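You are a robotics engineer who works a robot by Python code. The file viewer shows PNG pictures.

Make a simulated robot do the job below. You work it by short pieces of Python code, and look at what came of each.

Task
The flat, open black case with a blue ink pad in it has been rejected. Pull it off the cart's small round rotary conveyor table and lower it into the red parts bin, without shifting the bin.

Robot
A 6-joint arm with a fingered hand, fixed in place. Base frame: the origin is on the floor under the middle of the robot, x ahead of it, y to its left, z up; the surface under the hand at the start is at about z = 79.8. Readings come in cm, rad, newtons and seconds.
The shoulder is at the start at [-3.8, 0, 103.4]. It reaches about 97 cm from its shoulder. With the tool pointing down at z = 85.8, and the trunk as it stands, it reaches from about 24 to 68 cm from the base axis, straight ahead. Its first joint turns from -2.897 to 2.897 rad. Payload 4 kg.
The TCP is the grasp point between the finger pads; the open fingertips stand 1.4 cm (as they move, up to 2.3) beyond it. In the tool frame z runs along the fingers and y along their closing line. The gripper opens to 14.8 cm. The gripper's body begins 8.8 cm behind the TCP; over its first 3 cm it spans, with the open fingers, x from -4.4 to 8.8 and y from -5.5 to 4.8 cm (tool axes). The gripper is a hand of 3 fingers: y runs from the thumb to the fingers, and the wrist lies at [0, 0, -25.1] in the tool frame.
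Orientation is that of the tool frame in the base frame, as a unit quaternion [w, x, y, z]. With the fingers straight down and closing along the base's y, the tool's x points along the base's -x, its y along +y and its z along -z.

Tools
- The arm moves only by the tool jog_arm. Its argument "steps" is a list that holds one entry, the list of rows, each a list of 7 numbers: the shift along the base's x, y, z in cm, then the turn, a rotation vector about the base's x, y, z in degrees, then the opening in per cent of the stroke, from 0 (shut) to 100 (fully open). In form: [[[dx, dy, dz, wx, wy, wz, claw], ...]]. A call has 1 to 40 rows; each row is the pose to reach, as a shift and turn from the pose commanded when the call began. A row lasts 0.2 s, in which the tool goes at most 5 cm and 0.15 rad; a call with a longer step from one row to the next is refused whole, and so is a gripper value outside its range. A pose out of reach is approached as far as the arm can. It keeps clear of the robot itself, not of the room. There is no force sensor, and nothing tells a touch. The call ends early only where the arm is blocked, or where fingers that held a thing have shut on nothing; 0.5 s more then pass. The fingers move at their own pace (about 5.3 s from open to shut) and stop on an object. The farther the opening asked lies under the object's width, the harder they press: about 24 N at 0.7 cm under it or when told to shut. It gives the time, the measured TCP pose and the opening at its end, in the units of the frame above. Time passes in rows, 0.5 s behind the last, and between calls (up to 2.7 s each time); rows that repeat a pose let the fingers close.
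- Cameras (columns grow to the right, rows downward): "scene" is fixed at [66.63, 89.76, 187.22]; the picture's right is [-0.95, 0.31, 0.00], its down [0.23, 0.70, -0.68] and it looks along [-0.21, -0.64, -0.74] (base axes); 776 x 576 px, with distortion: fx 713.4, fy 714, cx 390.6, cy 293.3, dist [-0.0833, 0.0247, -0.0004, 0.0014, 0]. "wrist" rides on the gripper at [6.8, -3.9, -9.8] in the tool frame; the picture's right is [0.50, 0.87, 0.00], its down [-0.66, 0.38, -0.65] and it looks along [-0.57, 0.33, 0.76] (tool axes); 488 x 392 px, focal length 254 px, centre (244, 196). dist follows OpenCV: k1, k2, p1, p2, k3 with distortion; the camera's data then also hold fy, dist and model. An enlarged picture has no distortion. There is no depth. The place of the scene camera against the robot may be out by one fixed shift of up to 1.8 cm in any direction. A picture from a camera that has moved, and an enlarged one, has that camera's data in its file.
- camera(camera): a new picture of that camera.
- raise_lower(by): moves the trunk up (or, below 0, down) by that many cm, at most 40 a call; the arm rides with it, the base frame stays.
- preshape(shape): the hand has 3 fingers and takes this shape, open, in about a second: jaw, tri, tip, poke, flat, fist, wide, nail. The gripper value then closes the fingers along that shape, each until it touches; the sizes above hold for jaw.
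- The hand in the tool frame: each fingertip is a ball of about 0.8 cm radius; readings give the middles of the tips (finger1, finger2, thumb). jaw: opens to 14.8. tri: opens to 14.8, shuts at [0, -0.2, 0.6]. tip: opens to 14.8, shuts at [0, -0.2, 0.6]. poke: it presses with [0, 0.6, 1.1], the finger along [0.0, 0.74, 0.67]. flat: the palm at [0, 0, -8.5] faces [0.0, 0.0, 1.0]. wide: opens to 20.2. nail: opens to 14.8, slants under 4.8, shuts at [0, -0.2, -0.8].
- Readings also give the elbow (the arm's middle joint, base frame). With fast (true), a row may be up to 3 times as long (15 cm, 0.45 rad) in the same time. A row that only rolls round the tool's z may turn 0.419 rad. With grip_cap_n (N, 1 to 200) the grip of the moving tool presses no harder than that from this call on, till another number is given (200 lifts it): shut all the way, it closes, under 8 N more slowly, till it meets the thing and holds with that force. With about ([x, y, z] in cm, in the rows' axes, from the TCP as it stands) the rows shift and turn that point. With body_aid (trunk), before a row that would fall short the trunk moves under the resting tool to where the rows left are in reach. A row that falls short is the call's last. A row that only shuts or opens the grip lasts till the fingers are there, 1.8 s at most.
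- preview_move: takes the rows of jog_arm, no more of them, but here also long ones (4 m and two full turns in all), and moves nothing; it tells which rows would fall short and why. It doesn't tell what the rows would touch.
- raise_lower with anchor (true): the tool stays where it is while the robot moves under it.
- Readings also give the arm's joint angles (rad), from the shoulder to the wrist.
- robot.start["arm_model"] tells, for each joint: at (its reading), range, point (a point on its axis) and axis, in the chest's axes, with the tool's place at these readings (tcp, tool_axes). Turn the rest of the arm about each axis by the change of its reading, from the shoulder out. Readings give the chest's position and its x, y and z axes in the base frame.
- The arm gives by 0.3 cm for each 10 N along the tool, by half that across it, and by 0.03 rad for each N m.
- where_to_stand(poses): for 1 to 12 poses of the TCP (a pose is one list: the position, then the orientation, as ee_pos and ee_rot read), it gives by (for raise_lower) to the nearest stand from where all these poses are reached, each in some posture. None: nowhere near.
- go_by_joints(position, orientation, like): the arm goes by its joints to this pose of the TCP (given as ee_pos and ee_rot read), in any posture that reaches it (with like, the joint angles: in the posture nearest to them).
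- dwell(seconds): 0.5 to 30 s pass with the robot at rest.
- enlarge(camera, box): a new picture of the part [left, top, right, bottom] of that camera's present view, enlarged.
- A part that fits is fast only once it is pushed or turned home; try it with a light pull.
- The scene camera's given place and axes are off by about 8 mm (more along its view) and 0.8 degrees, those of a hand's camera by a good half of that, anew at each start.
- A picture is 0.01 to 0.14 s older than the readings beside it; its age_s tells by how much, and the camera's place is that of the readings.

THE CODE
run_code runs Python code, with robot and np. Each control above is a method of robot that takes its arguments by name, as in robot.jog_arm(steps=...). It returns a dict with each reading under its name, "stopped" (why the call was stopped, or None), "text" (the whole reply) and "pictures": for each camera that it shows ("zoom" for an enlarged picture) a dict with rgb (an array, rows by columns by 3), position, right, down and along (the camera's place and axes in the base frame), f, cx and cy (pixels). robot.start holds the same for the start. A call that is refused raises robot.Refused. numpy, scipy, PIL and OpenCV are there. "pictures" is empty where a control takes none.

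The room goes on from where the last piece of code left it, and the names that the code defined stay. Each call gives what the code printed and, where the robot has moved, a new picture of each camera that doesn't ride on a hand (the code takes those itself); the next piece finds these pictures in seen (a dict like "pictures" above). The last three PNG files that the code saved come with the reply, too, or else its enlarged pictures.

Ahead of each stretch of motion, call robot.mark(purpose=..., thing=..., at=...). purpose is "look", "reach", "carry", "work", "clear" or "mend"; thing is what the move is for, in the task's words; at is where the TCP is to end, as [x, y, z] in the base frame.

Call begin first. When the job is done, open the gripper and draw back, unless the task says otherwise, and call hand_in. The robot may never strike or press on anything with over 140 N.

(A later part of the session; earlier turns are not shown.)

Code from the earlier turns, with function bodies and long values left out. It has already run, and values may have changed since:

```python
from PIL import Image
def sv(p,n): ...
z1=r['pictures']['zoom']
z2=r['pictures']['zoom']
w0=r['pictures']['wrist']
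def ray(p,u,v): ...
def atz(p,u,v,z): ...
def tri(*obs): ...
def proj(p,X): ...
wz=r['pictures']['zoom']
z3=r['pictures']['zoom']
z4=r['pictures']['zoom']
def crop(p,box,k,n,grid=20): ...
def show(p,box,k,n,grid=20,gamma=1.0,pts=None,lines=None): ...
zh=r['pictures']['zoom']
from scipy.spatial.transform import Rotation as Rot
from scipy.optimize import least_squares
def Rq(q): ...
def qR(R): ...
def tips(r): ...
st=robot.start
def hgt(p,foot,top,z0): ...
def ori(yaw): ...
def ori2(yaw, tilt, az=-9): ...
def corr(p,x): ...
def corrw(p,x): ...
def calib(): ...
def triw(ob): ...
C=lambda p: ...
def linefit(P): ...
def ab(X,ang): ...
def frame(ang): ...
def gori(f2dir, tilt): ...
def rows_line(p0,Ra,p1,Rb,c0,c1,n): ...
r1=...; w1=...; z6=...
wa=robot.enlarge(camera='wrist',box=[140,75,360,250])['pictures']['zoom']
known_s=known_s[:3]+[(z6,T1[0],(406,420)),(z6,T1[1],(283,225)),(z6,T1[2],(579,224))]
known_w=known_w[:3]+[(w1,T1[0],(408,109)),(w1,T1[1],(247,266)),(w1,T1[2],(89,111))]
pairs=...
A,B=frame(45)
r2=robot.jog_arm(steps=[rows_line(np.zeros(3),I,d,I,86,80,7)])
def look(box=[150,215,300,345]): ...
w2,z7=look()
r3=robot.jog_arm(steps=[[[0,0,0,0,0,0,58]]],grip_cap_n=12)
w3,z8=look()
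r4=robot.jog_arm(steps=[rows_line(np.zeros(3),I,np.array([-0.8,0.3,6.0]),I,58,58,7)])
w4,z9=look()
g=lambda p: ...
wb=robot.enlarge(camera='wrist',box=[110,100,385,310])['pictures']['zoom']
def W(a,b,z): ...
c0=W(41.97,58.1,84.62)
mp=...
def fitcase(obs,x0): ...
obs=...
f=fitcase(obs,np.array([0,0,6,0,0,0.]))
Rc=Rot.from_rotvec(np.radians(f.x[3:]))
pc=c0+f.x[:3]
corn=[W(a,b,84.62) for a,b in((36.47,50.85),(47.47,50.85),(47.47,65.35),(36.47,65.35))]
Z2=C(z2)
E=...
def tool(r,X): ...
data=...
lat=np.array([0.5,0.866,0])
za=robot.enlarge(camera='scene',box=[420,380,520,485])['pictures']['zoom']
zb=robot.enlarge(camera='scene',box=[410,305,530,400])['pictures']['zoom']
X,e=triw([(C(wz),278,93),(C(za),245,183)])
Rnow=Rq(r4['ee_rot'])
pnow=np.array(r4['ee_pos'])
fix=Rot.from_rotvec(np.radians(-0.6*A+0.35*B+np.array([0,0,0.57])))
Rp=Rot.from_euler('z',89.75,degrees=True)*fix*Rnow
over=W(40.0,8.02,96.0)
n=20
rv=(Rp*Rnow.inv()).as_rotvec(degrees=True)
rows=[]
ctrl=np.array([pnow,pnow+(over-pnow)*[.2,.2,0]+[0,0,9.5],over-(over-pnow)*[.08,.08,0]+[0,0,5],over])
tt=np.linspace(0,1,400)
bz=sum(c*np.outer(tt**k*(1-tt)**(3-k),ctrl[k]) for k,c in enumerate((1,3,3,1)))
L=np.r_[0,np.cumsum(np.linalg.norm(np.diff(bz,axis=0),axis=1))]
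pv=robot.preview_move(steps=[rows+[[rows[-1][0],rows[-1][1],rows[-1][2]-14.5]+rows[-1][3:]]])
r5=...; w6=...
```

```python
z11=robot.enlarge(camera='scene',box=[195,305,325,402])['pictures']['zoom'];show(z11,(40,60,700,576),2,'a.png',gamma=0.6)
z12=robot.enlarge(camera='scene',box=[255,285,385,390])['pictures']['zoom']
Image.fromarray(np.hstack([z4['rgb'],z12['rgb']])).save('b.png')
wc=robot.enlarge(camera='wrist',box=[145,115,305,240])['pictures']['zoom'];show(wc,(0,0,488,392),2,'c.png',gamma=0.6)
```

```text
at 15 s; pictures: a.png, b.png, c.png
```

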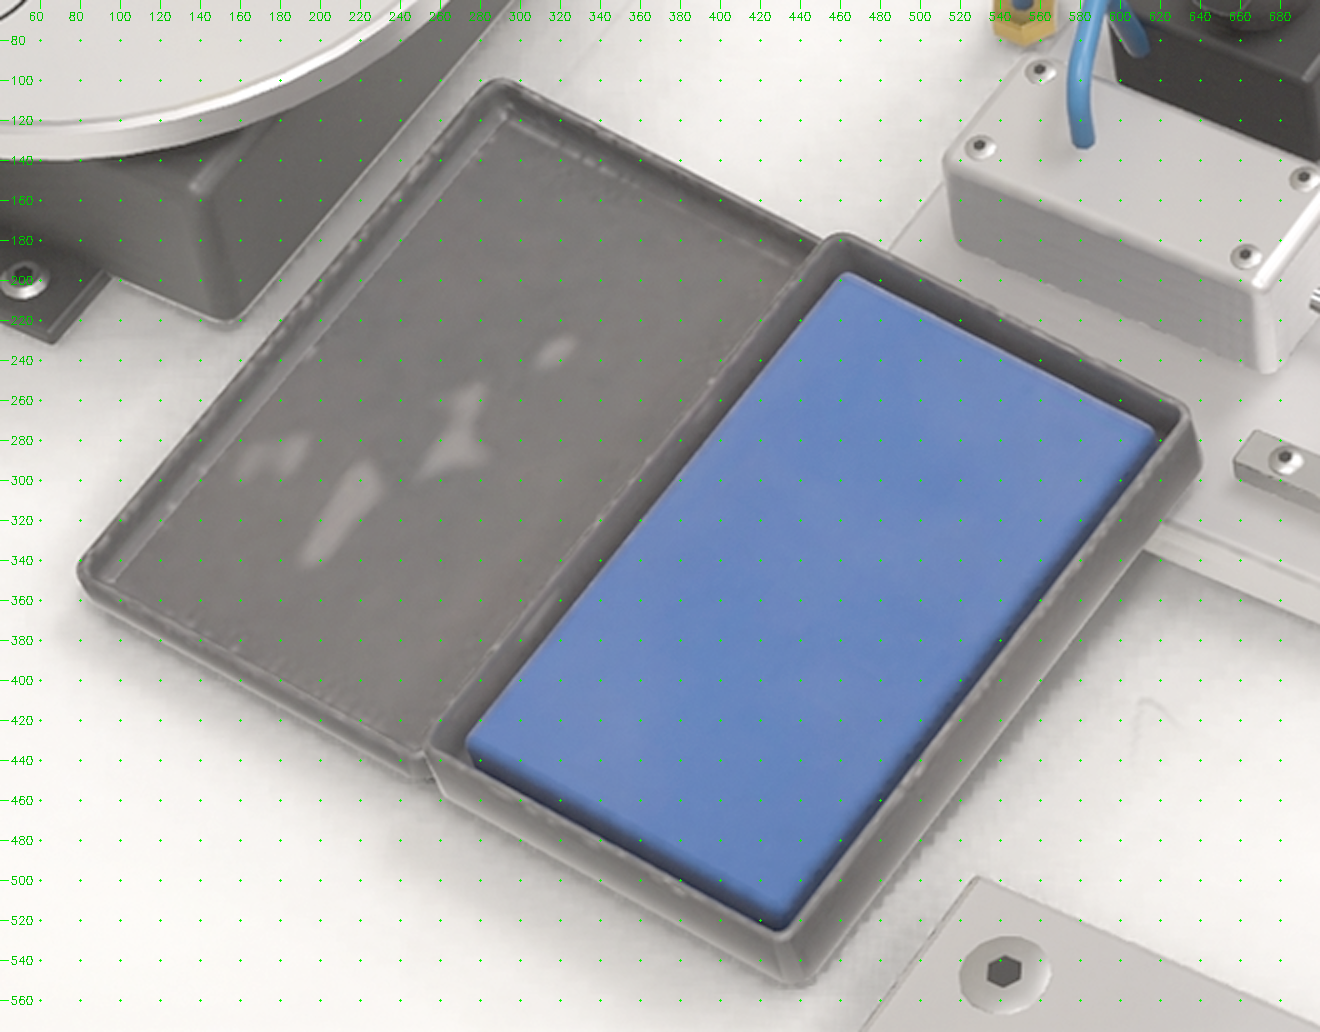

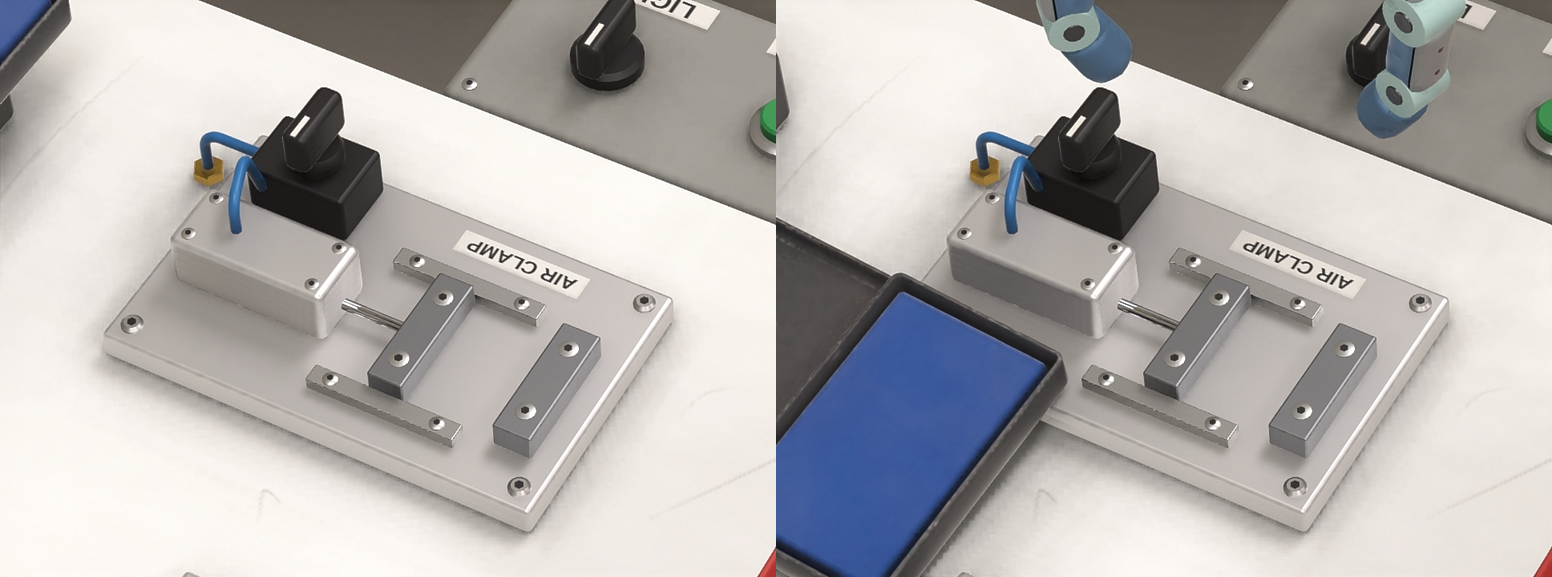

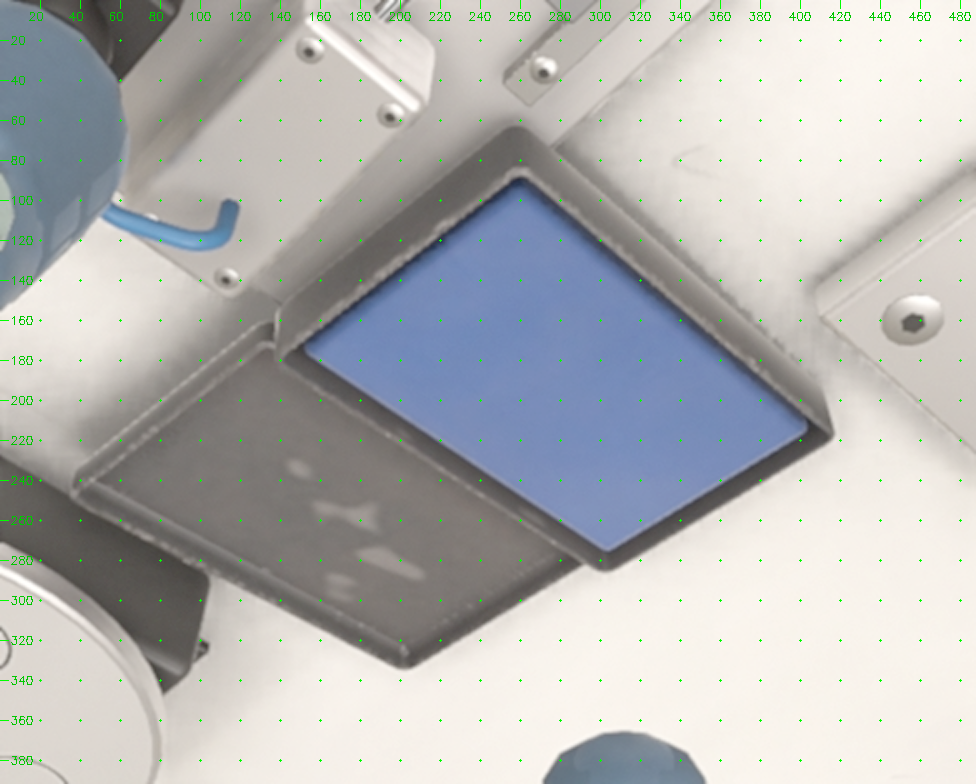

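```python
T5=tips(r5)
known_w=known_w[:6]+[(w6,T5[1],(247,247))]
pairs=pairs[:20]+[((wc,456,161),(z11,542,545)),((wc,272,34),(z11,683,288)),((wc,195,58),(z11,663,188)),((wc,154,25),(z11,692,148)),((wc,113,139),(z11,530,132)),((w6,430,69),(z3,629,212)),((w6,292,78),(z4,518,485)),((wc,304,276),(z11,272,433)),((wc,151,174),(z11,463,195)),((wc,259,85),(z11,634,264)),((wc,416,218),(z11,432,527)),((wc,303,286),(z11,253,433)),((wc,202,334),(z11,78,346)),((wc,149,234),(z11,318,236))]
f=calib();xs,xw=f.x[:6],f.x[6:];print(xs,xw,f.fun[:38])
for obs in pairs:
    X,e=triw([(C(p),u,v) for p,u,v in obs]);print(ab(X,45),round(X[2],2),e)
Z=C(z11);print('clamp plate edge',[ab(atz(Z,*q,80.8),45) for q in((622,322),(700,353))],[ab(atz(C(z4),*q,80.8),45) for q in((104,335),(526,514))],'foot',[ab(atz(Z,*q,79.8),45) for q in((612,335),(700,371))])
print('housing',[ab(atz(Z,*q,79.8),45) for q in((160,219),(298,62))],'plate corner',ab(atz(Z,529,498,81.0),45))
```

```text
[ 0.94 -0.82 -0.27 -0.17 -0.02 -0.15] [-0.28 -0.12  0.44 -0.18 -0.    0.09] [ 0.94 -0.82 -0.27 -0.33 -0.04 -0.3  -0.93 -0.42  1.48 -0.61 -0.01  0.31
 -0.95 -0.14  0.49 -0.17  0.04 -0.15 -0.83 -1.06 -0.27  0.32 -1.45  0.05
 -0.27 -1.54  0.36 -0.4  -0.6  -1.72 -0.43  1.    0.15  0.51  1.36  0.43
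 -0.06  0.52]
[54.65 34.43] 81.43 [array([ 0.4, -0.1]), array([-0. , -0.1])]
[71.61 34.36] 81.58 [array([ 0.6, -0.2]), array([-0. , -0.2])]
[71.52 17.5 ] 81.27 [array([ 0.7, -0.2]), array([-0.1, -0.2])]
[65.59 19.85] 81.33 [array([ 0.5, -0.1]), array([-0.1, -0.2])]
[57.08 28.42] 81.45 [array([ 0.6, -0.1]), array([-0.1, -0.2])]
[36.54 27.76] 81.31 [array([-0.6, -0. ]), array([0.1, 0. ])]
[55.52 15.2 ] 92.4 [array([-0.2,  0.1]), array([0.1, 0. ])]
[55.6   0.76] 92.35 [array([ 0.5, -0.1]), array([-0.3, -0.2])]
[37.01 57.51] 85.86 [array([ 0.1, -0.5]), array([-0.2, -0.5])]
[46.89 57.42] 85.92 [array([-0.1,  0.6]), array([0.6, 0.4])]
[37.08 51.37] 85.88 [array([0.1, 0.1]), array([ 0.2, -0. ])]
[47.24 51.02] 85.92 [array([0. , 0.1]), array([ 0.2, -0. ])]
[36.7  50.94] 86.23 [array([-0.5, -0.6]), array([-0.8, -0.1])]
[36.62 57.86] 86.15 [array([ 0.1, -0.2]), array([-0. , -0.2])]
[47.31 57.85] 86.11 [array([ 0. , -0.3]), array([-0.1, -0.3])]
[47.21 51.07] 84.45 [array([0.2, 1.3]), array([1.3, 0.5])]
[40.12 61.35] 84.73 [array([ 0.1, -0.3]), array([-0. , -0.3])]
[42.43 61.39] 85.06 [array([-0. ,  0.1]), array([0.2, 0.1])]
[45.07 62.39] 84.77 [array([ 0.2, -0.6]), array([-0.2, -0.5])]
[30.04 70.15] 79.65 [array([ 1., -1.]), array([ 0.1, -0.9])]
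[54.44 34.58] 81.05 [array([0., 0.]), array([ 0.1, -0.1])]
[44.42 35.62] 81.54 [array([-0.5,  0.8]), array([0.7, 0.3])]
[42.44 37.41] 83.41 [array([ 0., -0.]), array([ 0. , -0.1])]
[40.63 37.42] 83.43 [array([-0.3,  0.4]), array([0.4, 0.2])]
[42.42 42.39] 83.45 [array([-0.7,  0.8]), array([0.7, 0.6])]
[54.39 17.65] 80.86 [array([ 0.1, -0.1]), array([-0., -0.])]
[45.19 27.91] 81.06 [array([ 0.1, -0.1]), array([ 0. , -0.1])]
[54.75 44.22] 81.16 [array([ 0.3, -0.3]), array([-0.1, -0.2])]
[44.92 43.48] 82.41 [array([-0.2,  0.2]), array([0.2, 0.1])]
[45.06 36.94] 82.77 [array([ 0.1, -0.1]), array([-0. , -0.1])]
[55.56 37.76] 81.36 [array([ 0.1, -0.1]), array([ 0. , -0.1])]
[55.11 44.65] 81.33 [array([ 0.2, -0.2]), array([-0. , -0.2])]
[54.45 51.93] 80.6 [array([-0.9,  0.9]), array([0.6, 0.5])]
[47.59 47.47] 81.04 [array([-0.2,  0.2]), array([0.2, 0.1])]
clamp plate edge [array([45.99, 37.02]), array([45.92, 34.18])] [array([45.92, 43.97]), array([45.95, 27.19])] foot [array([45.97, 37.52]), array([45.92, 34.28])]
housing [array([48.59, 53.23]), array([40.93, 53.12])] plate corner [53.14 35.89]
at 15 s; pictures: none, as the robot has not moved
```

```python
# regular case model: origin = middle of pad half's underside; u along A, v along B (to the lid)
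cm={'pad_h-':(-4.95,3.05,1.24),'pad_h+':(4.95,3.05,1.24),'pad_o-':(-4.95,-3.05,1.24),'pad_o+':(4.95,-3.05,1.24),'rim_h-':(-5.35,3.45,1.42),'rim_h+':(5.35,3.45,1.42),'rim_o-':(-5.32,-3.43,1.42),'rim_o+':(5.32,-3.43,1.42),'bot_o+':(5.33,-3.43,0),'bot_o-':(-5.33,-3.43,0),'lid+':(5.37,10.68,.72),'lid-':(-5.37,10.68,.72),'s1':(-1.85,6.93,.15)}
def fitc(obs,p0,yaw=0):
    def pose(x): return x[:3],Rot.from_rotvec(np.radians(x[3:]))
    def res(x):
        p_,R=pose(x);return np.concatenate([proj(C(p),p_+R.apply(W(*cm[k])))-uv for p,k,uv in obs])
    f=least_squares(res,np.r_[p0,0,0,yaw]);print('fit',ab(f.x,45),f.x[2],'rot A,B,z',round(f.x[3:]@A,2),round(f.x[3:]@B,2),round(f.x[5],2),'res',np.round(f.fun,1));return pose(f.x)
so=[(z11,'pad_h+',(272,433)),(z11,'pad_h-',(463,195)),(z11,'pad_o-',(618,274)),(z11,'rim_o-',(634,264)),(z11,'rim_o+',(432,527)),(z11,'rim_h+',(253,433)),(z11,'rim_h-',(461,176)),(z11,'lid+',(78,346)),(z11,'lid-',(290,99)),(z11,'bot_o+',(438,553)),(z11,'s1',(318,236))]
wo=[(wc,'pad_h+',(304,276)),(wc,'pad_h-',(151,174)),(wc,'pad_o+',(404,213)),(wc,'rim_o-',(259,85)),(wc,'rim_o+',(416,218)),(wc,'rim_h+',(303,286)),(wc,'lid+',(202,334)),(wc,'lid-',(35,246)),(wc,'bot_o-',(258,63)),(wc,'s1',(149,234))]
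pc,Rc=fitc(so+wo,W(50,41,80.6))
for u,v in((5.5,-3.6),(5.5,10.85),(-5.5,-3.6),(-5.5,10.85)):
    Y=pc+Rc.apply(W(u,v,0));print(ab(Y,45),Y[2])
Rt=Rot.from_matrix(np.array([0.866025*A-0.5*B,0.5*A+0.866025*B,[0,0,-1]]).T)
Zv=np.array([0,0,1.])
rel=Rot.from_rotvec(np.radians(2.0*np.cross(A,Zv)+3.0*np.cross(B,Zv)))*Rt
def ft(r1_,r2_,r3_): return np.array([[.866*r1_,.5*r1_,.6],[-.866*r2_,.5*r2_,.6],[0,-r3_,.6]])
off=W(0,0.03,0);off[2]=0.97-rel.apply(ft(6.3,5,5))[1,2]
for q in(ft(7,7,7),ft(6.3,5,5)):
    L_=off+rel.apply(q);print([(ab(t,45),round(t[2],2)) for t in L_]);print('  world',[(ab(t,45),round(t[2],2)) for t in pc+Rc.apply(L_)])
Rg2=Rc*rel;pg2=pc+Rc.apply(off);hov=pg2+Rc.apply([0,0,4.0])
p5=np.array(r5['ee_pos']);R5=Rq(r5['ee_rot'])
def rows_bez(ctrl,Ra,Rb,c0,c1,n,rs=1.0):
    ctrl=np.array(ctrl);tt=np.linspace(0,1,400);bz=sum(c*np.outer(tt**k*(1-tt)**(3-k),ctrl[k]) for k,c in enumerate((1,3,3,1)))
    L=np.r_[0,np.cumsum(np.linalg.norm(np.diff(bz,axis=0),axis=1))];rv=(Rb*Ra.inv()).as_rotvec(degrees=True);o=[]
    for i in range(1,n+1):
        s=(1-np.cos(np.pi*i/n))/2;P=np.array([np.interp(s*L[-1],L,bz[:,k]) for k in range(3)])
        o.append([float(v) for v in np.r_[P-ctrl[0],rv*s,c0+(c1-c0)*min(1,s*1.3)]])
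    return o
rows=rows_bez([p5,p5+(hov-p5)*[.5,.5,.15],hov+[0,0,5],hov],R5,Rg2,58,84,17)
pv=robot.preview_move(steps=[rows+[[float(v) for v in pg2-p5]+rows[-1][3:]]]);print(pv['text'],pg2)
if 'would fall short' not in pv['text']:
    robot.mark(purpose='mend',thing='black case with the blue ink pad',at=[float(v) for v in pg2])
    r6=robot.jog_arm(steps=[rows]);print(r6['text'],hov,(Rq(r6['ee_rot'])*Rg2.inv()).as_rotvec(degrees=True))
    w7,z13=look([190,290,340,410])
```

```text
fit [49.9  40.78] 80.58960791768327 rot A,B,z 0.18 -7.42 -4.51 res [ 0.6 -1.5  0.7 -0.5 -0.5 -1.  -0.9  2.2 -1.6  2.   0.1  0.1 -0.9  1.2
  2.2  1.2 -0.3  0.4  1.8 -1.6 -0.7 -0.8 -0.2 -0.3  0.3  0.8  0.3  2.6
  0.5 -0.5  0.3  0.2  0.2 -0.5  0.2  0.7 -0.9  0.9 -0.7 -1.6 -1.8 -0.2]
[55.62 37.62] 79.87195475398416
[54.49 52.03] 79.90068440262925
[44.75 36.76] 81.2929459623343
[43.61 51.17] 81.3216756109794
[(array([7.02, 0.06]), np.float64(1.07)), (array([-3.48,  6.12]), np.float64(1.03)), (array([-3.47, -5.99]), np.float64(0.39))]
  world [(array([56.97, 41.39]), np.float64(80.75)), (array([46.11, 46.62]), np.float64(82.07)), (array([46.99, 34.54]), np.float64(81.41))]
[(array([6.32, 0.06]), np.float64(1.05)), (array([-2.48,  4.39]), np.float64(0.97)), (array([-2.47, -4.26]), np.float64(0.52))]
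  world [(array([56.28, 41.34]), np.float64(80.82)), (array([47.23, 44.97]), np.float64(81.88)), (array([47.86, 36.34]), np.float64(81.41))]
every row is in reach
fingertips at the last pose, as now bent (base frame): [[68.0, 9.8, 80.9], [65.2, 1.5, 81.9], [59.4, 8.2, 81.4]] [64.28  6.55 82.01]
time_s: 18.2
ee_pos: [64.46, 6.85, 85.97]
ee_rot: [0.029, 0.816, 0.576, -0.046]
width: 12.43
shape: jaw
fingertips: [[6.02, 3.5, 0.72], [-6.04, 3.47, 0.67], [-0.02, -7.03, 0.65]]
joint angles: [-0.138, 1.066, 0.0, 0.88, -0.122, 1.131, 0.534]
elbow: [33.44, 4.77, 124.02]
joints allow a turn about the tool's z of: [2.443, -3.491]
trunk travel left (down, up): [-28.4, 3.3]
chest position: [-5.15, -0.02, 113.89]
chest axes: [[0.9926, 0.0, -0.1217], [0.0, 1.0, 0.0], [0.1217, 0.0, 0.9926]] [64.67  6.89 85.97] [ 0.12  0.27 -0.26]
at 18 s; pictures: scene, a.png, b.png
```

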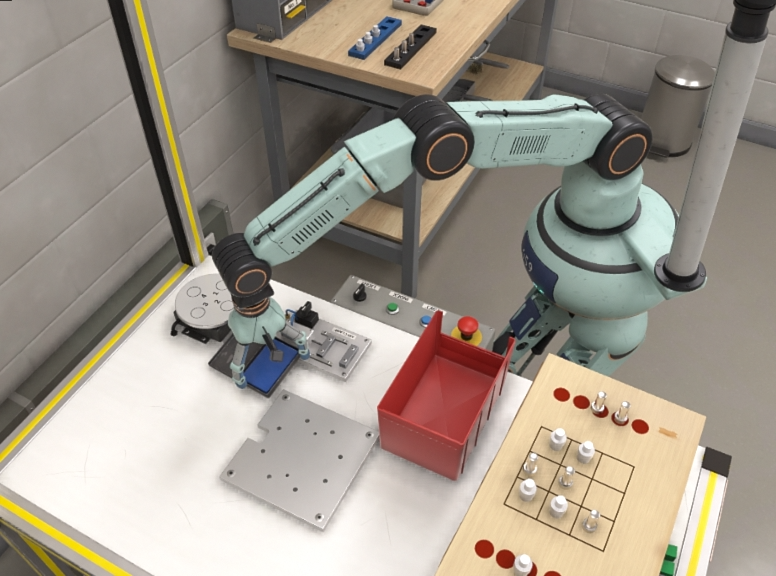

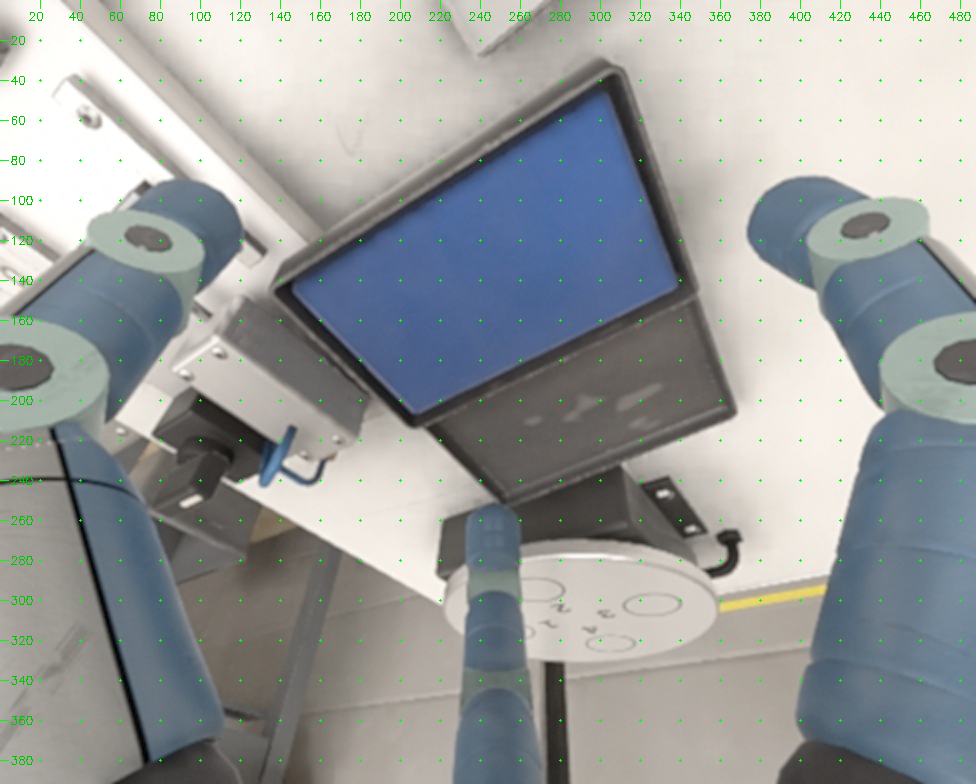

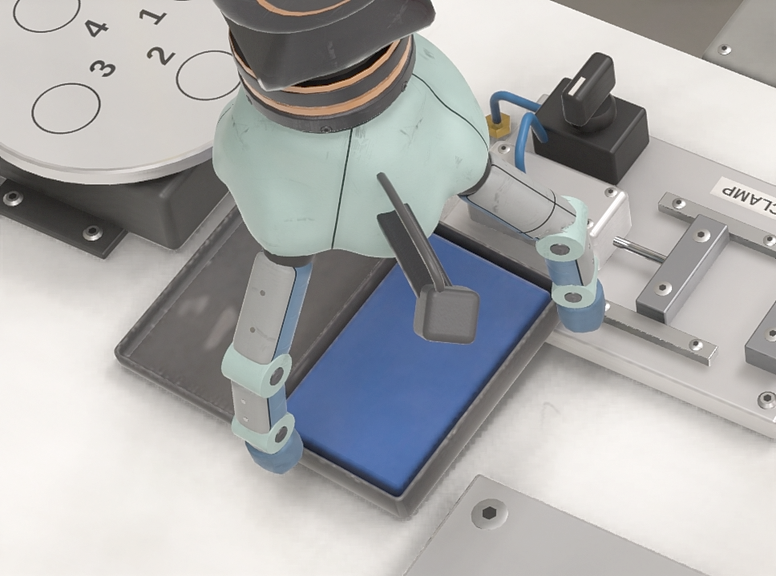

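```python
w7o=[(w7,'pad_h+',(339,143)),(w7,'pad_h-',(208,207)),(w7,'pad_o-',(146,144)),(w7,'pad_o+',(304,47)),(w7,'rim_o-',(137,145)),(w7,'rim_o+',(311,36)),(w7,'rim_h+',(348,147)),(w7,'rim_h-',(206,214)),(w7,'lid+',(368,206)),(w7,'s1',(267,211)),(w7,'bot_o+',(303,29))]
pa,Ra_=fitc(w7o,pc)
pb,Rb_=fitc(w7o+so+wo,pc)
print([proj(C(z13),t) for t in tips(r6)])
if np.linalg.norm(pa-pc)<0.3:
    pc,Rc=pb,Rb_
    Rg2=Rc*rel;pg2=pc+Rc.apply(off)
    p6=np.array(r6['ee_pos']);R6=Rq(r6['ee_rot'])
    r7=robot.jog_arm(steps=[rows_line(p6,R6,pg2-[0,0,0.05],Rg2,84,84,6)]);print(r7['text'],pg2,(Rq(r7['ee_rot'])*Rg2.inv()).as_rotvec(degrees=True))
    w8,z14=look([190,290,340,410])
    def incase(r,pc,Rc): return [(ab(t,45),round(float(t[2]),2)) for t in Rc.inv().apply(tips(r)-pc)]
    print(incase(r7,pc,Rc))
```

```text
fit [49.75 40.85] 80.33285886026708 rot A,B,z 0.58 -8.25 -4.81 res [ 0.3  0.1 -0.3 -0.3  0.8  1.1  0.7  0.2 -0.5 -0.1 -0.7 -0.7  0.3 -0.6
  0.3 -0.2 -0.7  1.2 -0.2 -0.7 -0.1  0.2]
fit [49.87 40.79] 80.55569401864308 rot A,B,z 0.27 -7.53 -4.51 res [ 3.   1.   0.1  0.7  0.4  1.5  2.5 -1.  -1.1  0.3  1.3 -2.2  3.3  0.4
  0.8  0.8  2.6  3.1  1.2  0.5  2.  -1.4  1.1 -1.4  0.9 -0.6 -0.3 -1.4
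 -0.8  1.7 -1.3  1.8  0.6  0.2 -0.7  1.1  2.9  1.5  0.   0.5  2.2 -1.8
 -0.2 -0.8 -0.8 -1.2 -0.3  0.1 -0.4  1.8 -0.2 -1.  -0.4 -0.6 -0.4 -1.4
 -0.3 -0.3 -1.4  0.2 -1.4 -2.2 -2.4 -1. ]
[array([281.07, 444.94]), array([327.88, 171.38]), array([582.56, 307.96])]
at 18 s; pictures: none, as the robot has not moved
```

```python
wd=robot.enlarge(camera='wrist',box=[100,15,400,256])['pictures']['zoom'];show(wd,(0,0,488,392),3,'a.png',gamma=0.6)
show(z13,(200,180,640,500),3,'b.png',gamma=0.7)
```

```text
at 18 s; pictures: a.png, b.png
```

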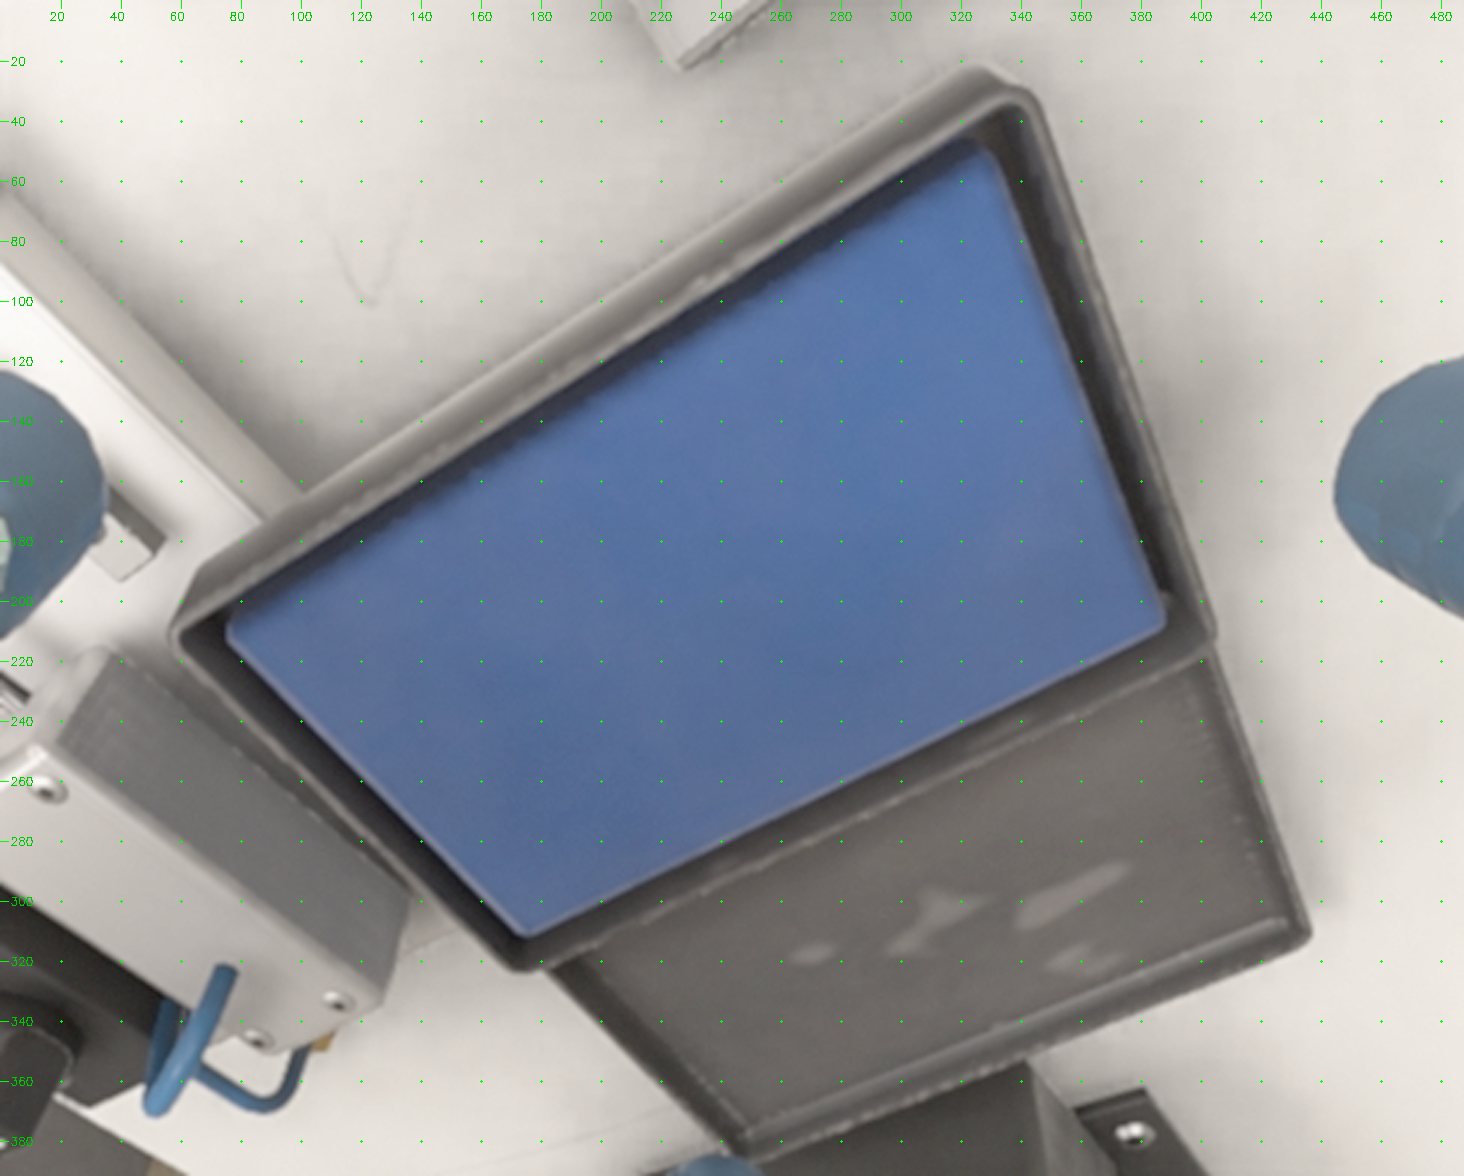

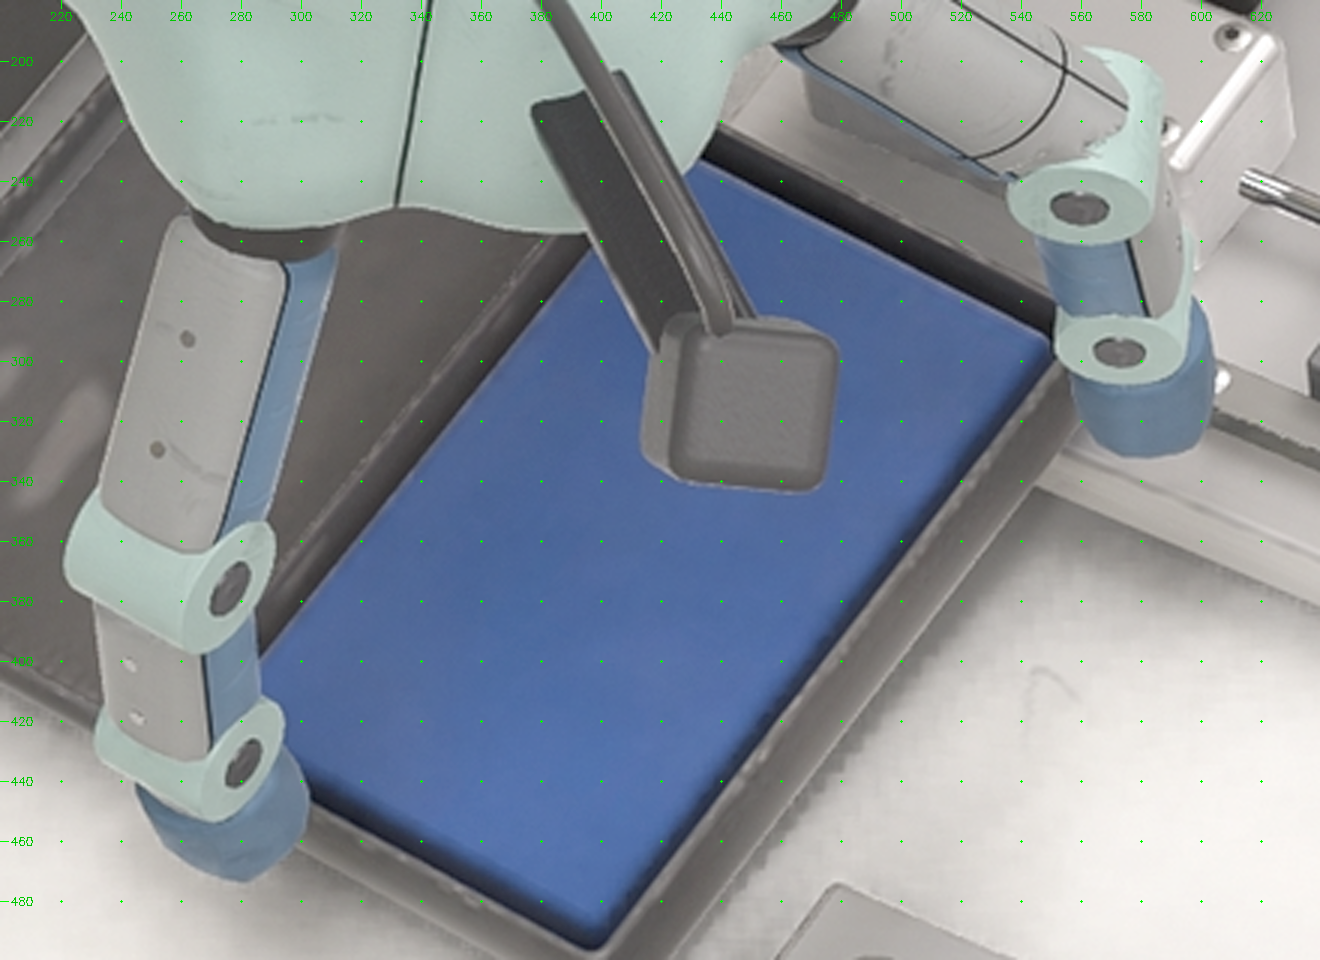

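```python
T6=tips(r6)
known_s=known_s[:6]+[(z13,T6[0],(274,447)),(z13,T6[2],(581,309))]
known_w=known_w[:7]+[(w7,T6[1],(246.5,264.5))]
pairs=pairs[:20]+[((wc,456,161),(z11,542,545)),((wc,272,34),(z11,683,288)),((wc,195,58),(z11,663,188),(wd,15,264)),((wc,154,25),(z11,692,148)),((wc,113,139),(z11,530,132),(wd,111,334)),((w6,430,69),(z3,629,212)),((w6,292,78),(z4,518,485)),((wc,304,276),(z11,272,433),(wd,388,207)),((wc,151,174),(z11,463,195),(wd,175,313)),((wc,259,85),(z11,634,264),(wd,55,211)),((wc,416,218),(z11,432,527),(wd,341,30)),((wc,303,286),(z11,253,433),(wd,404,213)),((wc,202,334),(z11,78,346),(wd,437,312)),((wc,149,234),(z11,318,236),(wd,270,317)),
 ((w7,433,112),(z13,281,434)),((w7,74,119),(z13,573,297)),((w7,5,183),(z13,560,249)),((w1,441,110),(z6,419,387)),((w1,63,115),(z6,583,200))]
f=calib();xs,xw=f.x[:6],f.x[6:];print(xs,xw,f.fun[:44])
for obs in pairs[6:]:
    X,e=triw([(C(p),u,v) for p,u,v in obs]);print(ab(X,45),round(X[2],2),e)
wdo=[(wd,'pad_h+',(388,207)),(wd,'pad_h-',(175,313)),(wd,'pad_o-',(74,211)),(wd,'pad_o+',(330,50)),(wd,'rim_o-',(55,211)),(wd,'rim_o+',(341,30)),(wd,'rim_h+',(404,213)),(wd,'rim_h-',(172,324)),(wd,'lid+',(437,312)),(wd,'s1',(270,317)),(wd,'bot_o+',(329,21))]
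pa,Ra_=fitc(wdo,pc)
pb,Rb_=fitc(wdo+so+wo,pc)
```

```text
[ 1.13 -0.53 -0.5  -0.3   0.24 -0.01] [-0.29 -0.04  0.37  0.14  0.07  0.06] [ 1.13 -0.53 -0.5  -0.59  0.49 -0.03 -0.96 -0.15  1.22  0.47  0.22  0.2
 -1.28  0.3   0.22 -0.4   0.02  0.13 -1.29 -1.58 -0.45 -0.19 -1.65 -0.02
  1.29 -1.21 -0.33 -0.38 -1.09 -1.3   0.27 -0.36  0.08 -1.65 -1.1   1.16
  0.06  0.53  1.88  0.46 -0.14  0.51 -0.06  0.13]
[55.4  15.15] 92.28 [array([-0.,  0.]), array([ 0., -0.])]
[55.46  0.68] 92.27 [array([ 0.5, -0.2]), array([-0.3, -0.2])]
[37.01 57.47] 85.85 [array([ 0.2, -0.7]), array([-0.3, -0.7])]
[46.92 57.35] 85.92 [array([ 0. , -0.1]), array([ 0. , -0.1])]
[37.05 51.34] 85.87 [array([0.1, 0.1]), array([ 0.2, -0. ])]
[47.27 50.95] 85.93 [array([-0.1, -0.7]), array([-0.6, -0.4])]
[36.67 50.91] 86.21 [array([-0.5, -0.6]), array([-0.8, -0.1])]
[36.62 57.82] 86.14 [array([ 0.1, -0.3]), array([-0.1, -0.4])]
[47.34 57.78] 86.1 [array([ 0.1, -1. ]), array([-0.6, -0.9])]
[47.24 50.99] 84.47 [array([0.1, 0.6]), array([0.7, 0.2])]
[40.14 61.28] 84.72 [array([ 0.2, -0.4]), array([-0.1, -0.5])]
[42.45 61.32] 85.05 [array([ 0.1, -0.2]), array([ 0. , -0.2])]
[45.1  62.31] 84.76 [array([ 0.3, -1. ]), array([-0.4, -0.9])]
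[29.99 70.17] 79.55 [array([ 0.4, -0.4]), array([ 0.1, -0.4])]
[54.38 34.46] 81.01 [array([-0.1,  0.1]), array([ 0.2, -0. ])]
[44.35 35.54] 81.53 [array([-0.7,  1.1]), array([0.9, 0.5])]
[42.37 37.35] 83.4 [array([-0.4,  0.4]), array([ 0. , -0.1]), array([-0.4, -0.6])]
[40.56 37.35] 83.42 [array([-0.5,  0.7]), array([0.6, 0.4])]
[42.36 42.31] 83.41 [array([-0.7,  0.5]), array([1.4, 1. ]), array([0.9, 1.2])]
[54.31 17.53] 80.89 [array([-0.,  0.]), array([ 0., -0.])]
[45.12 27.82] 81.08 [array([-0.1,  0.1]), array([ 0.1, -0. ])]
[54.66 44.12] 81.04 [array([-0.4, -1.1]), array([ 1. , -0.3]), array([2.2, 0.4])]
[44.86 43.41] 82.37 [array([-0.4,  0.6]), array([0.2, 0. ]), array([-0.3, -0.5])]
[45.01 36.86] 82.72 [array([ 0.1, -0.1]), array([0.1, 0.6]), array([-0.2,  1. ])]
[55.52 37.66] 81.31 [array([0.1, 0.4]), array([-0.6,  0.2]), array([-1.2, -0.2])]
[55.04 44.55] 81.22 [array([-0.1, -0.7]), array([0.6, 0. ]), array([1.1, 0.7])]
[54.4  51.85] 80.43 [array([-1.1,  0.2]), array([0.9, 1.6]), array([0.5, 2.3])]
[47.52 47.39] 80.94 [array([-0.5, -0.3]), array([1.1, 0.5]), array([1.3, 1.2])]
[57.89 40.41] 86.53 [array([0. , 0.1]), array([0.1, 0. ])]
[48.22 33.97] 87.29 [array([-0.1,  0.3]), array([0.1, 0.2])]
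[48.65 33.92] 90.62 [array([-0. ,  0.1]), array([ 0.1, -0. ])]
[47.97 48.61] 92.87 [array([ 0. , -0.7]), array([-0.4, -0.3])]
[35.76 48.87] 92.65 [array([-0.6,  0. ]), array([-0.2,  0.3])]
fit [49.81 40.69] 80.48536519750823 rot A,B,z 0.83 -7.91 -4.46 res [ 1.1  0.4 -1.1 -0.9 -0.6  0.7  1.  -0.2  1.5  0.4 -0.8  0.  -0.1 -0.2
 -0.3 -0.4 -1.2  0.4  0.9  0.7 -0.7 -0.7]
fit [49.83 40.69] 80.5220169148808 rot A,B,z 0.44 -7.77 -4.4 res [ 2.   1.1 -1.  -0.3 -0.5  0.6  1.4 -0.5  1.5  0.2 -0.4 -0.3  0.9  0.5
 -0.2  0.2  0.2  2.   1.5  1.8 -0.1 -0.8  1.1 -1.2  1.  -0.3 -0.3 -1.2
 -0.8  2.  -1.5  1.9  0.6  0.3 -0.6  1.4  3.1  1.8  0.3  1.   2.1 -1.7
 -0.1 -0.4 -0.6 -0.8  0.1  0.8 -0.3  2.1  0.  -0.3 -0.4 -0.2 -0.2 -1.
  0.   0.1 -0.9  0.9 -1.2 -1.4 -2.  -0.4]
at 18 s; pictures: none, as the robot has not moved
```

```python
pc,Rc=pb,Rb_
Rg2=Rc*rel;pg2=pc+Rc.apply(off)
p6=np.array(r6['ee_pos']);R6=Rq(r6['ee_rot'])
r7=robot.jog_arm(steps=[rows_line(p6,R6,pg2-[0,0,0.03],Rg2,84,84,6)]);print(r7['text'],pg2,(Rq(r7['ee_rot'])*Rg2.inv()).as_rotvec(degrees=True))
w8,z14=look([190,290,340,410])
def incase(r,pc,Rc): return [(ab(t,45),round(float(t[2]),2)) for t in Rc.inv().apply(tips(r)-pc)]
print(incase(r7,pc,Rc),tips(r7))
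```

```text
time_s: 19.8
ee_pos: [64.26, 6.46, 82.07]
ee_rot: [0.03, 0.812, 0.58, -0.046]
width: 12.43
shape: jaw
fingertips: [[6.02, 3.5, 0.72], [-6.04, 3.47, 0.67], [-0.02, -7.03, 0.65]]
joint angles: [-0.133, 1.124, 0.0, 0.881, -0.127, 1.072, 0.527]
elbow: [33.96, 4.91, 121.74]
joints allow a turn about the tool's z of: [2.443, -3.491]
trunk travel left (down, up): [-28.4, 3.3]
chest position: [-5.17, -0.03, 113.93]
chest axes: [[0.9926, 0.0, -0.1216], [0.0, 1.0, -0.0001], [0.1216, 0.0001, 0.9926]] [64.17  6.56 81.94] [ 0.08 -0.2   0.29]
[(array([6.97, 0.18]), 1.11), (array([-3.46,  6.23]), 1.08), (array([-3.55, -5.85]), 0.45)] [[69.48 10.91 80.68]
 [65.57 -0.41 82.05]
 [57.58  8.66 81.46]]
at 20 s; pictures: scene, a.png, b.png
```

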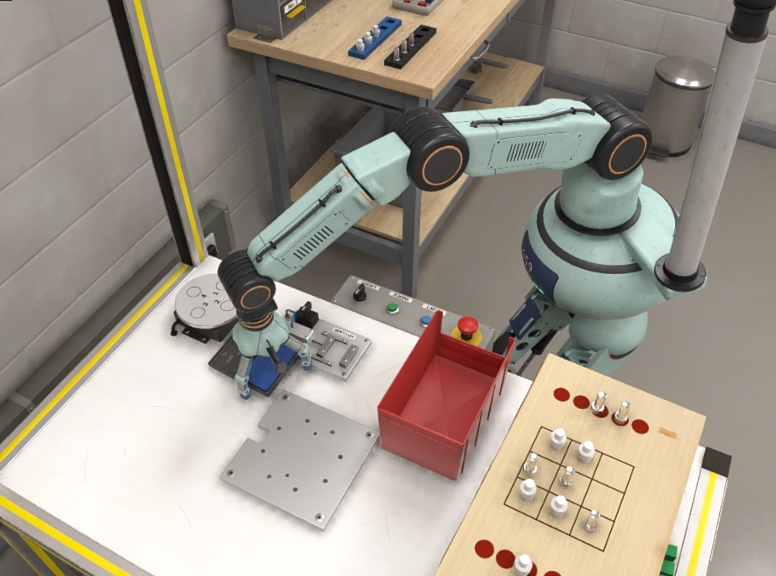

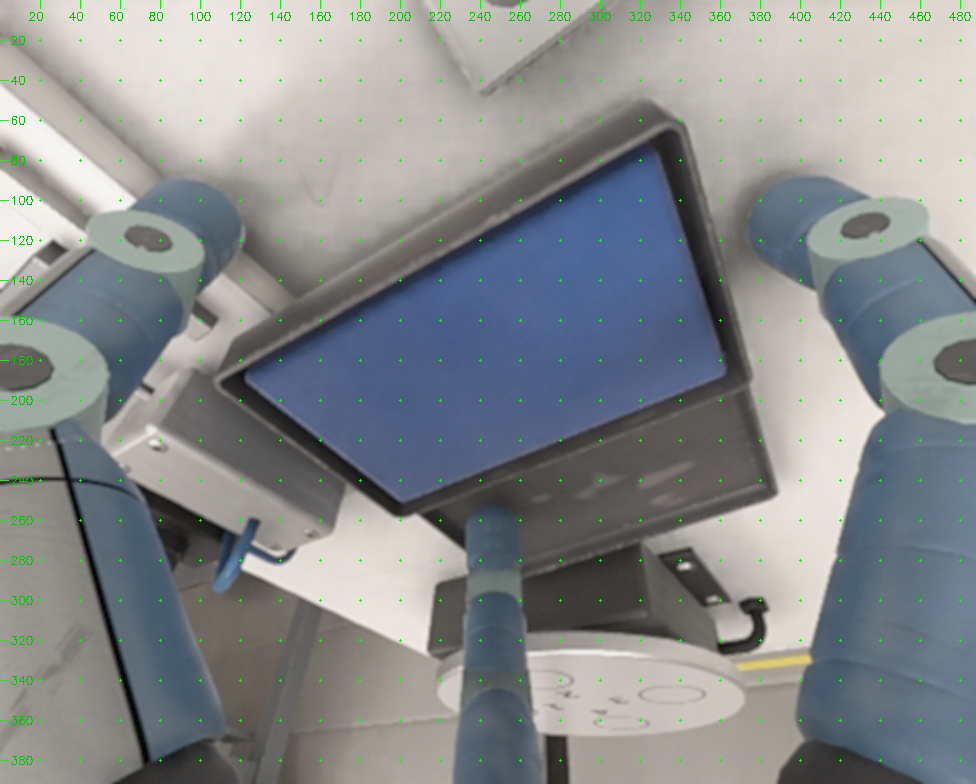

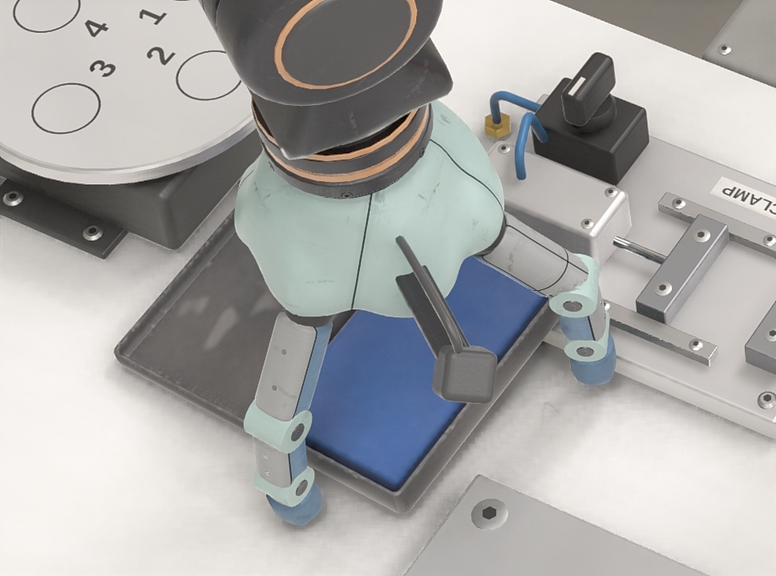

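```python
d=[float(v) for v in (-0.1*B+np.array([0,0,-0.1]))]
r8=robot.jog_arm(steps=[[d+[0,0,0,80],d+[0,0,0,0]]],grip_cap_n=12);print(r8['text'],(Rq(r8['ee_rot'])*Rq(r7['ee_rot']).inv()).as_rotvec(degrees=True))
w9,z15=look([190,290,340,410])
print(incase(r8,pc,Rc),np.hypot(*np.array(r8['fingertips'])[:,:2].T))
```

```text
time_s: 21.2
ee_pos: [64.26, 6.74, 82.29]
ee_rot: [0.039, 0.813, 0.58, -0.049]
width: 7.97
shape: jaw
fingertips: [[4.09, 2.15, 0.53], [-4.5, 2.64, 0.55], [-0.01, -4.82, 0.49]]
joint angles: [-0.143, 1.119, 0.0, 0.888, -0.15, 1.07, 0.55]
elbow: [34.04, 5.1, 122.05]
joints allow a turn about the tool's z of: [2.443, -3.491]
trunk travel left (down, up): [-28.4, 3.3]
chest position: [-5.2, -0.13, 113.8]
chest axes: [[0.9927, 0.0, -0.121], [0.0, 1.0, -0.0002], [0.121, 0.0002, 0.9927]] [-1.03 -0.32 -0.03]
[(array([ 4.76, -0.21]), 1.4), (array([-2.42,  4.52]), 1.5), (array([-2.28, -4.17]), 0.94)] [4.62 5.22 4.82]
at 21 s; pictures: scene, a.png, b.png
```

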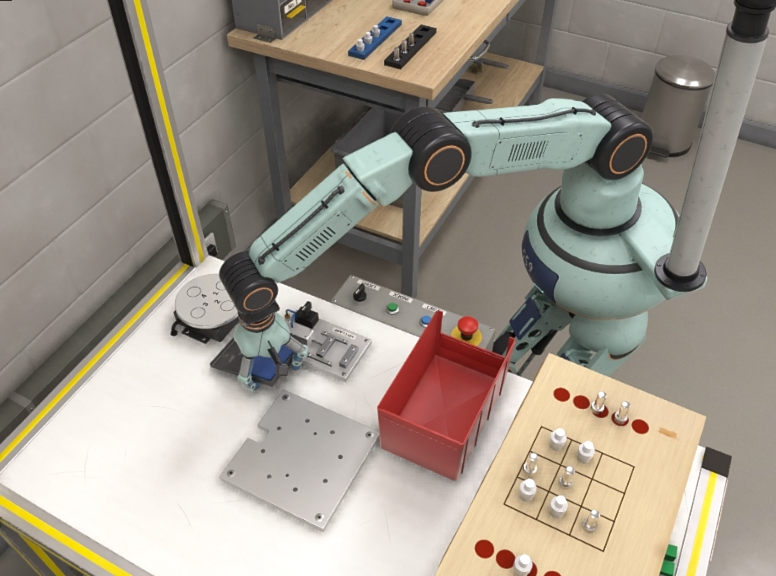

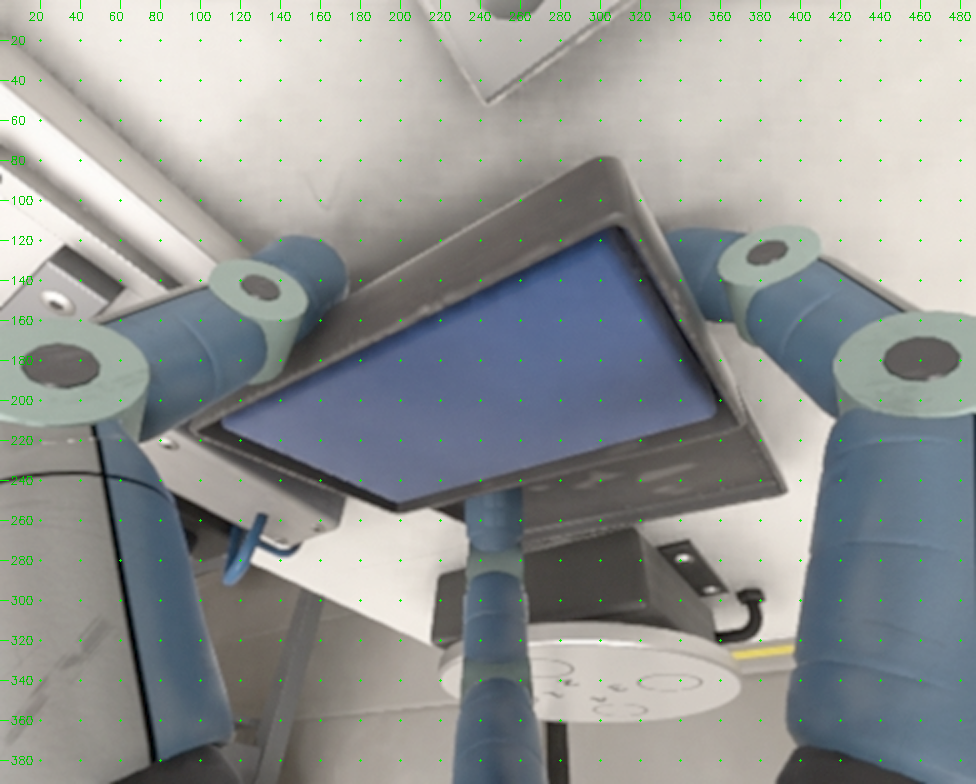

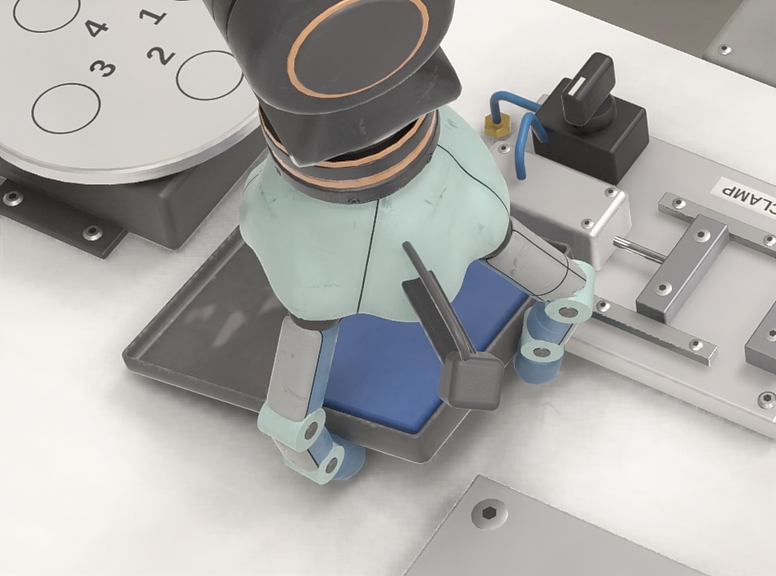

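```python
we=robot.enlarge(camera='wrist',box=[80,50,410,315])['pictures']['zoom'];show(we,(0,0,488,392),3,'a.png',gamma=0.6)
z16=robot.enlarge(camera='scene',box=[195,305,325,402])['pictures']['zoom'];show(z16,(40,60,700,576),2,'b.png',gamma=0.6)
print(we['position'],w9['position'])
```

```text
[63.08 15.68 90.95] [63.08 15.68 90.95]
at 21 s; pictures: a.png, b.png
```

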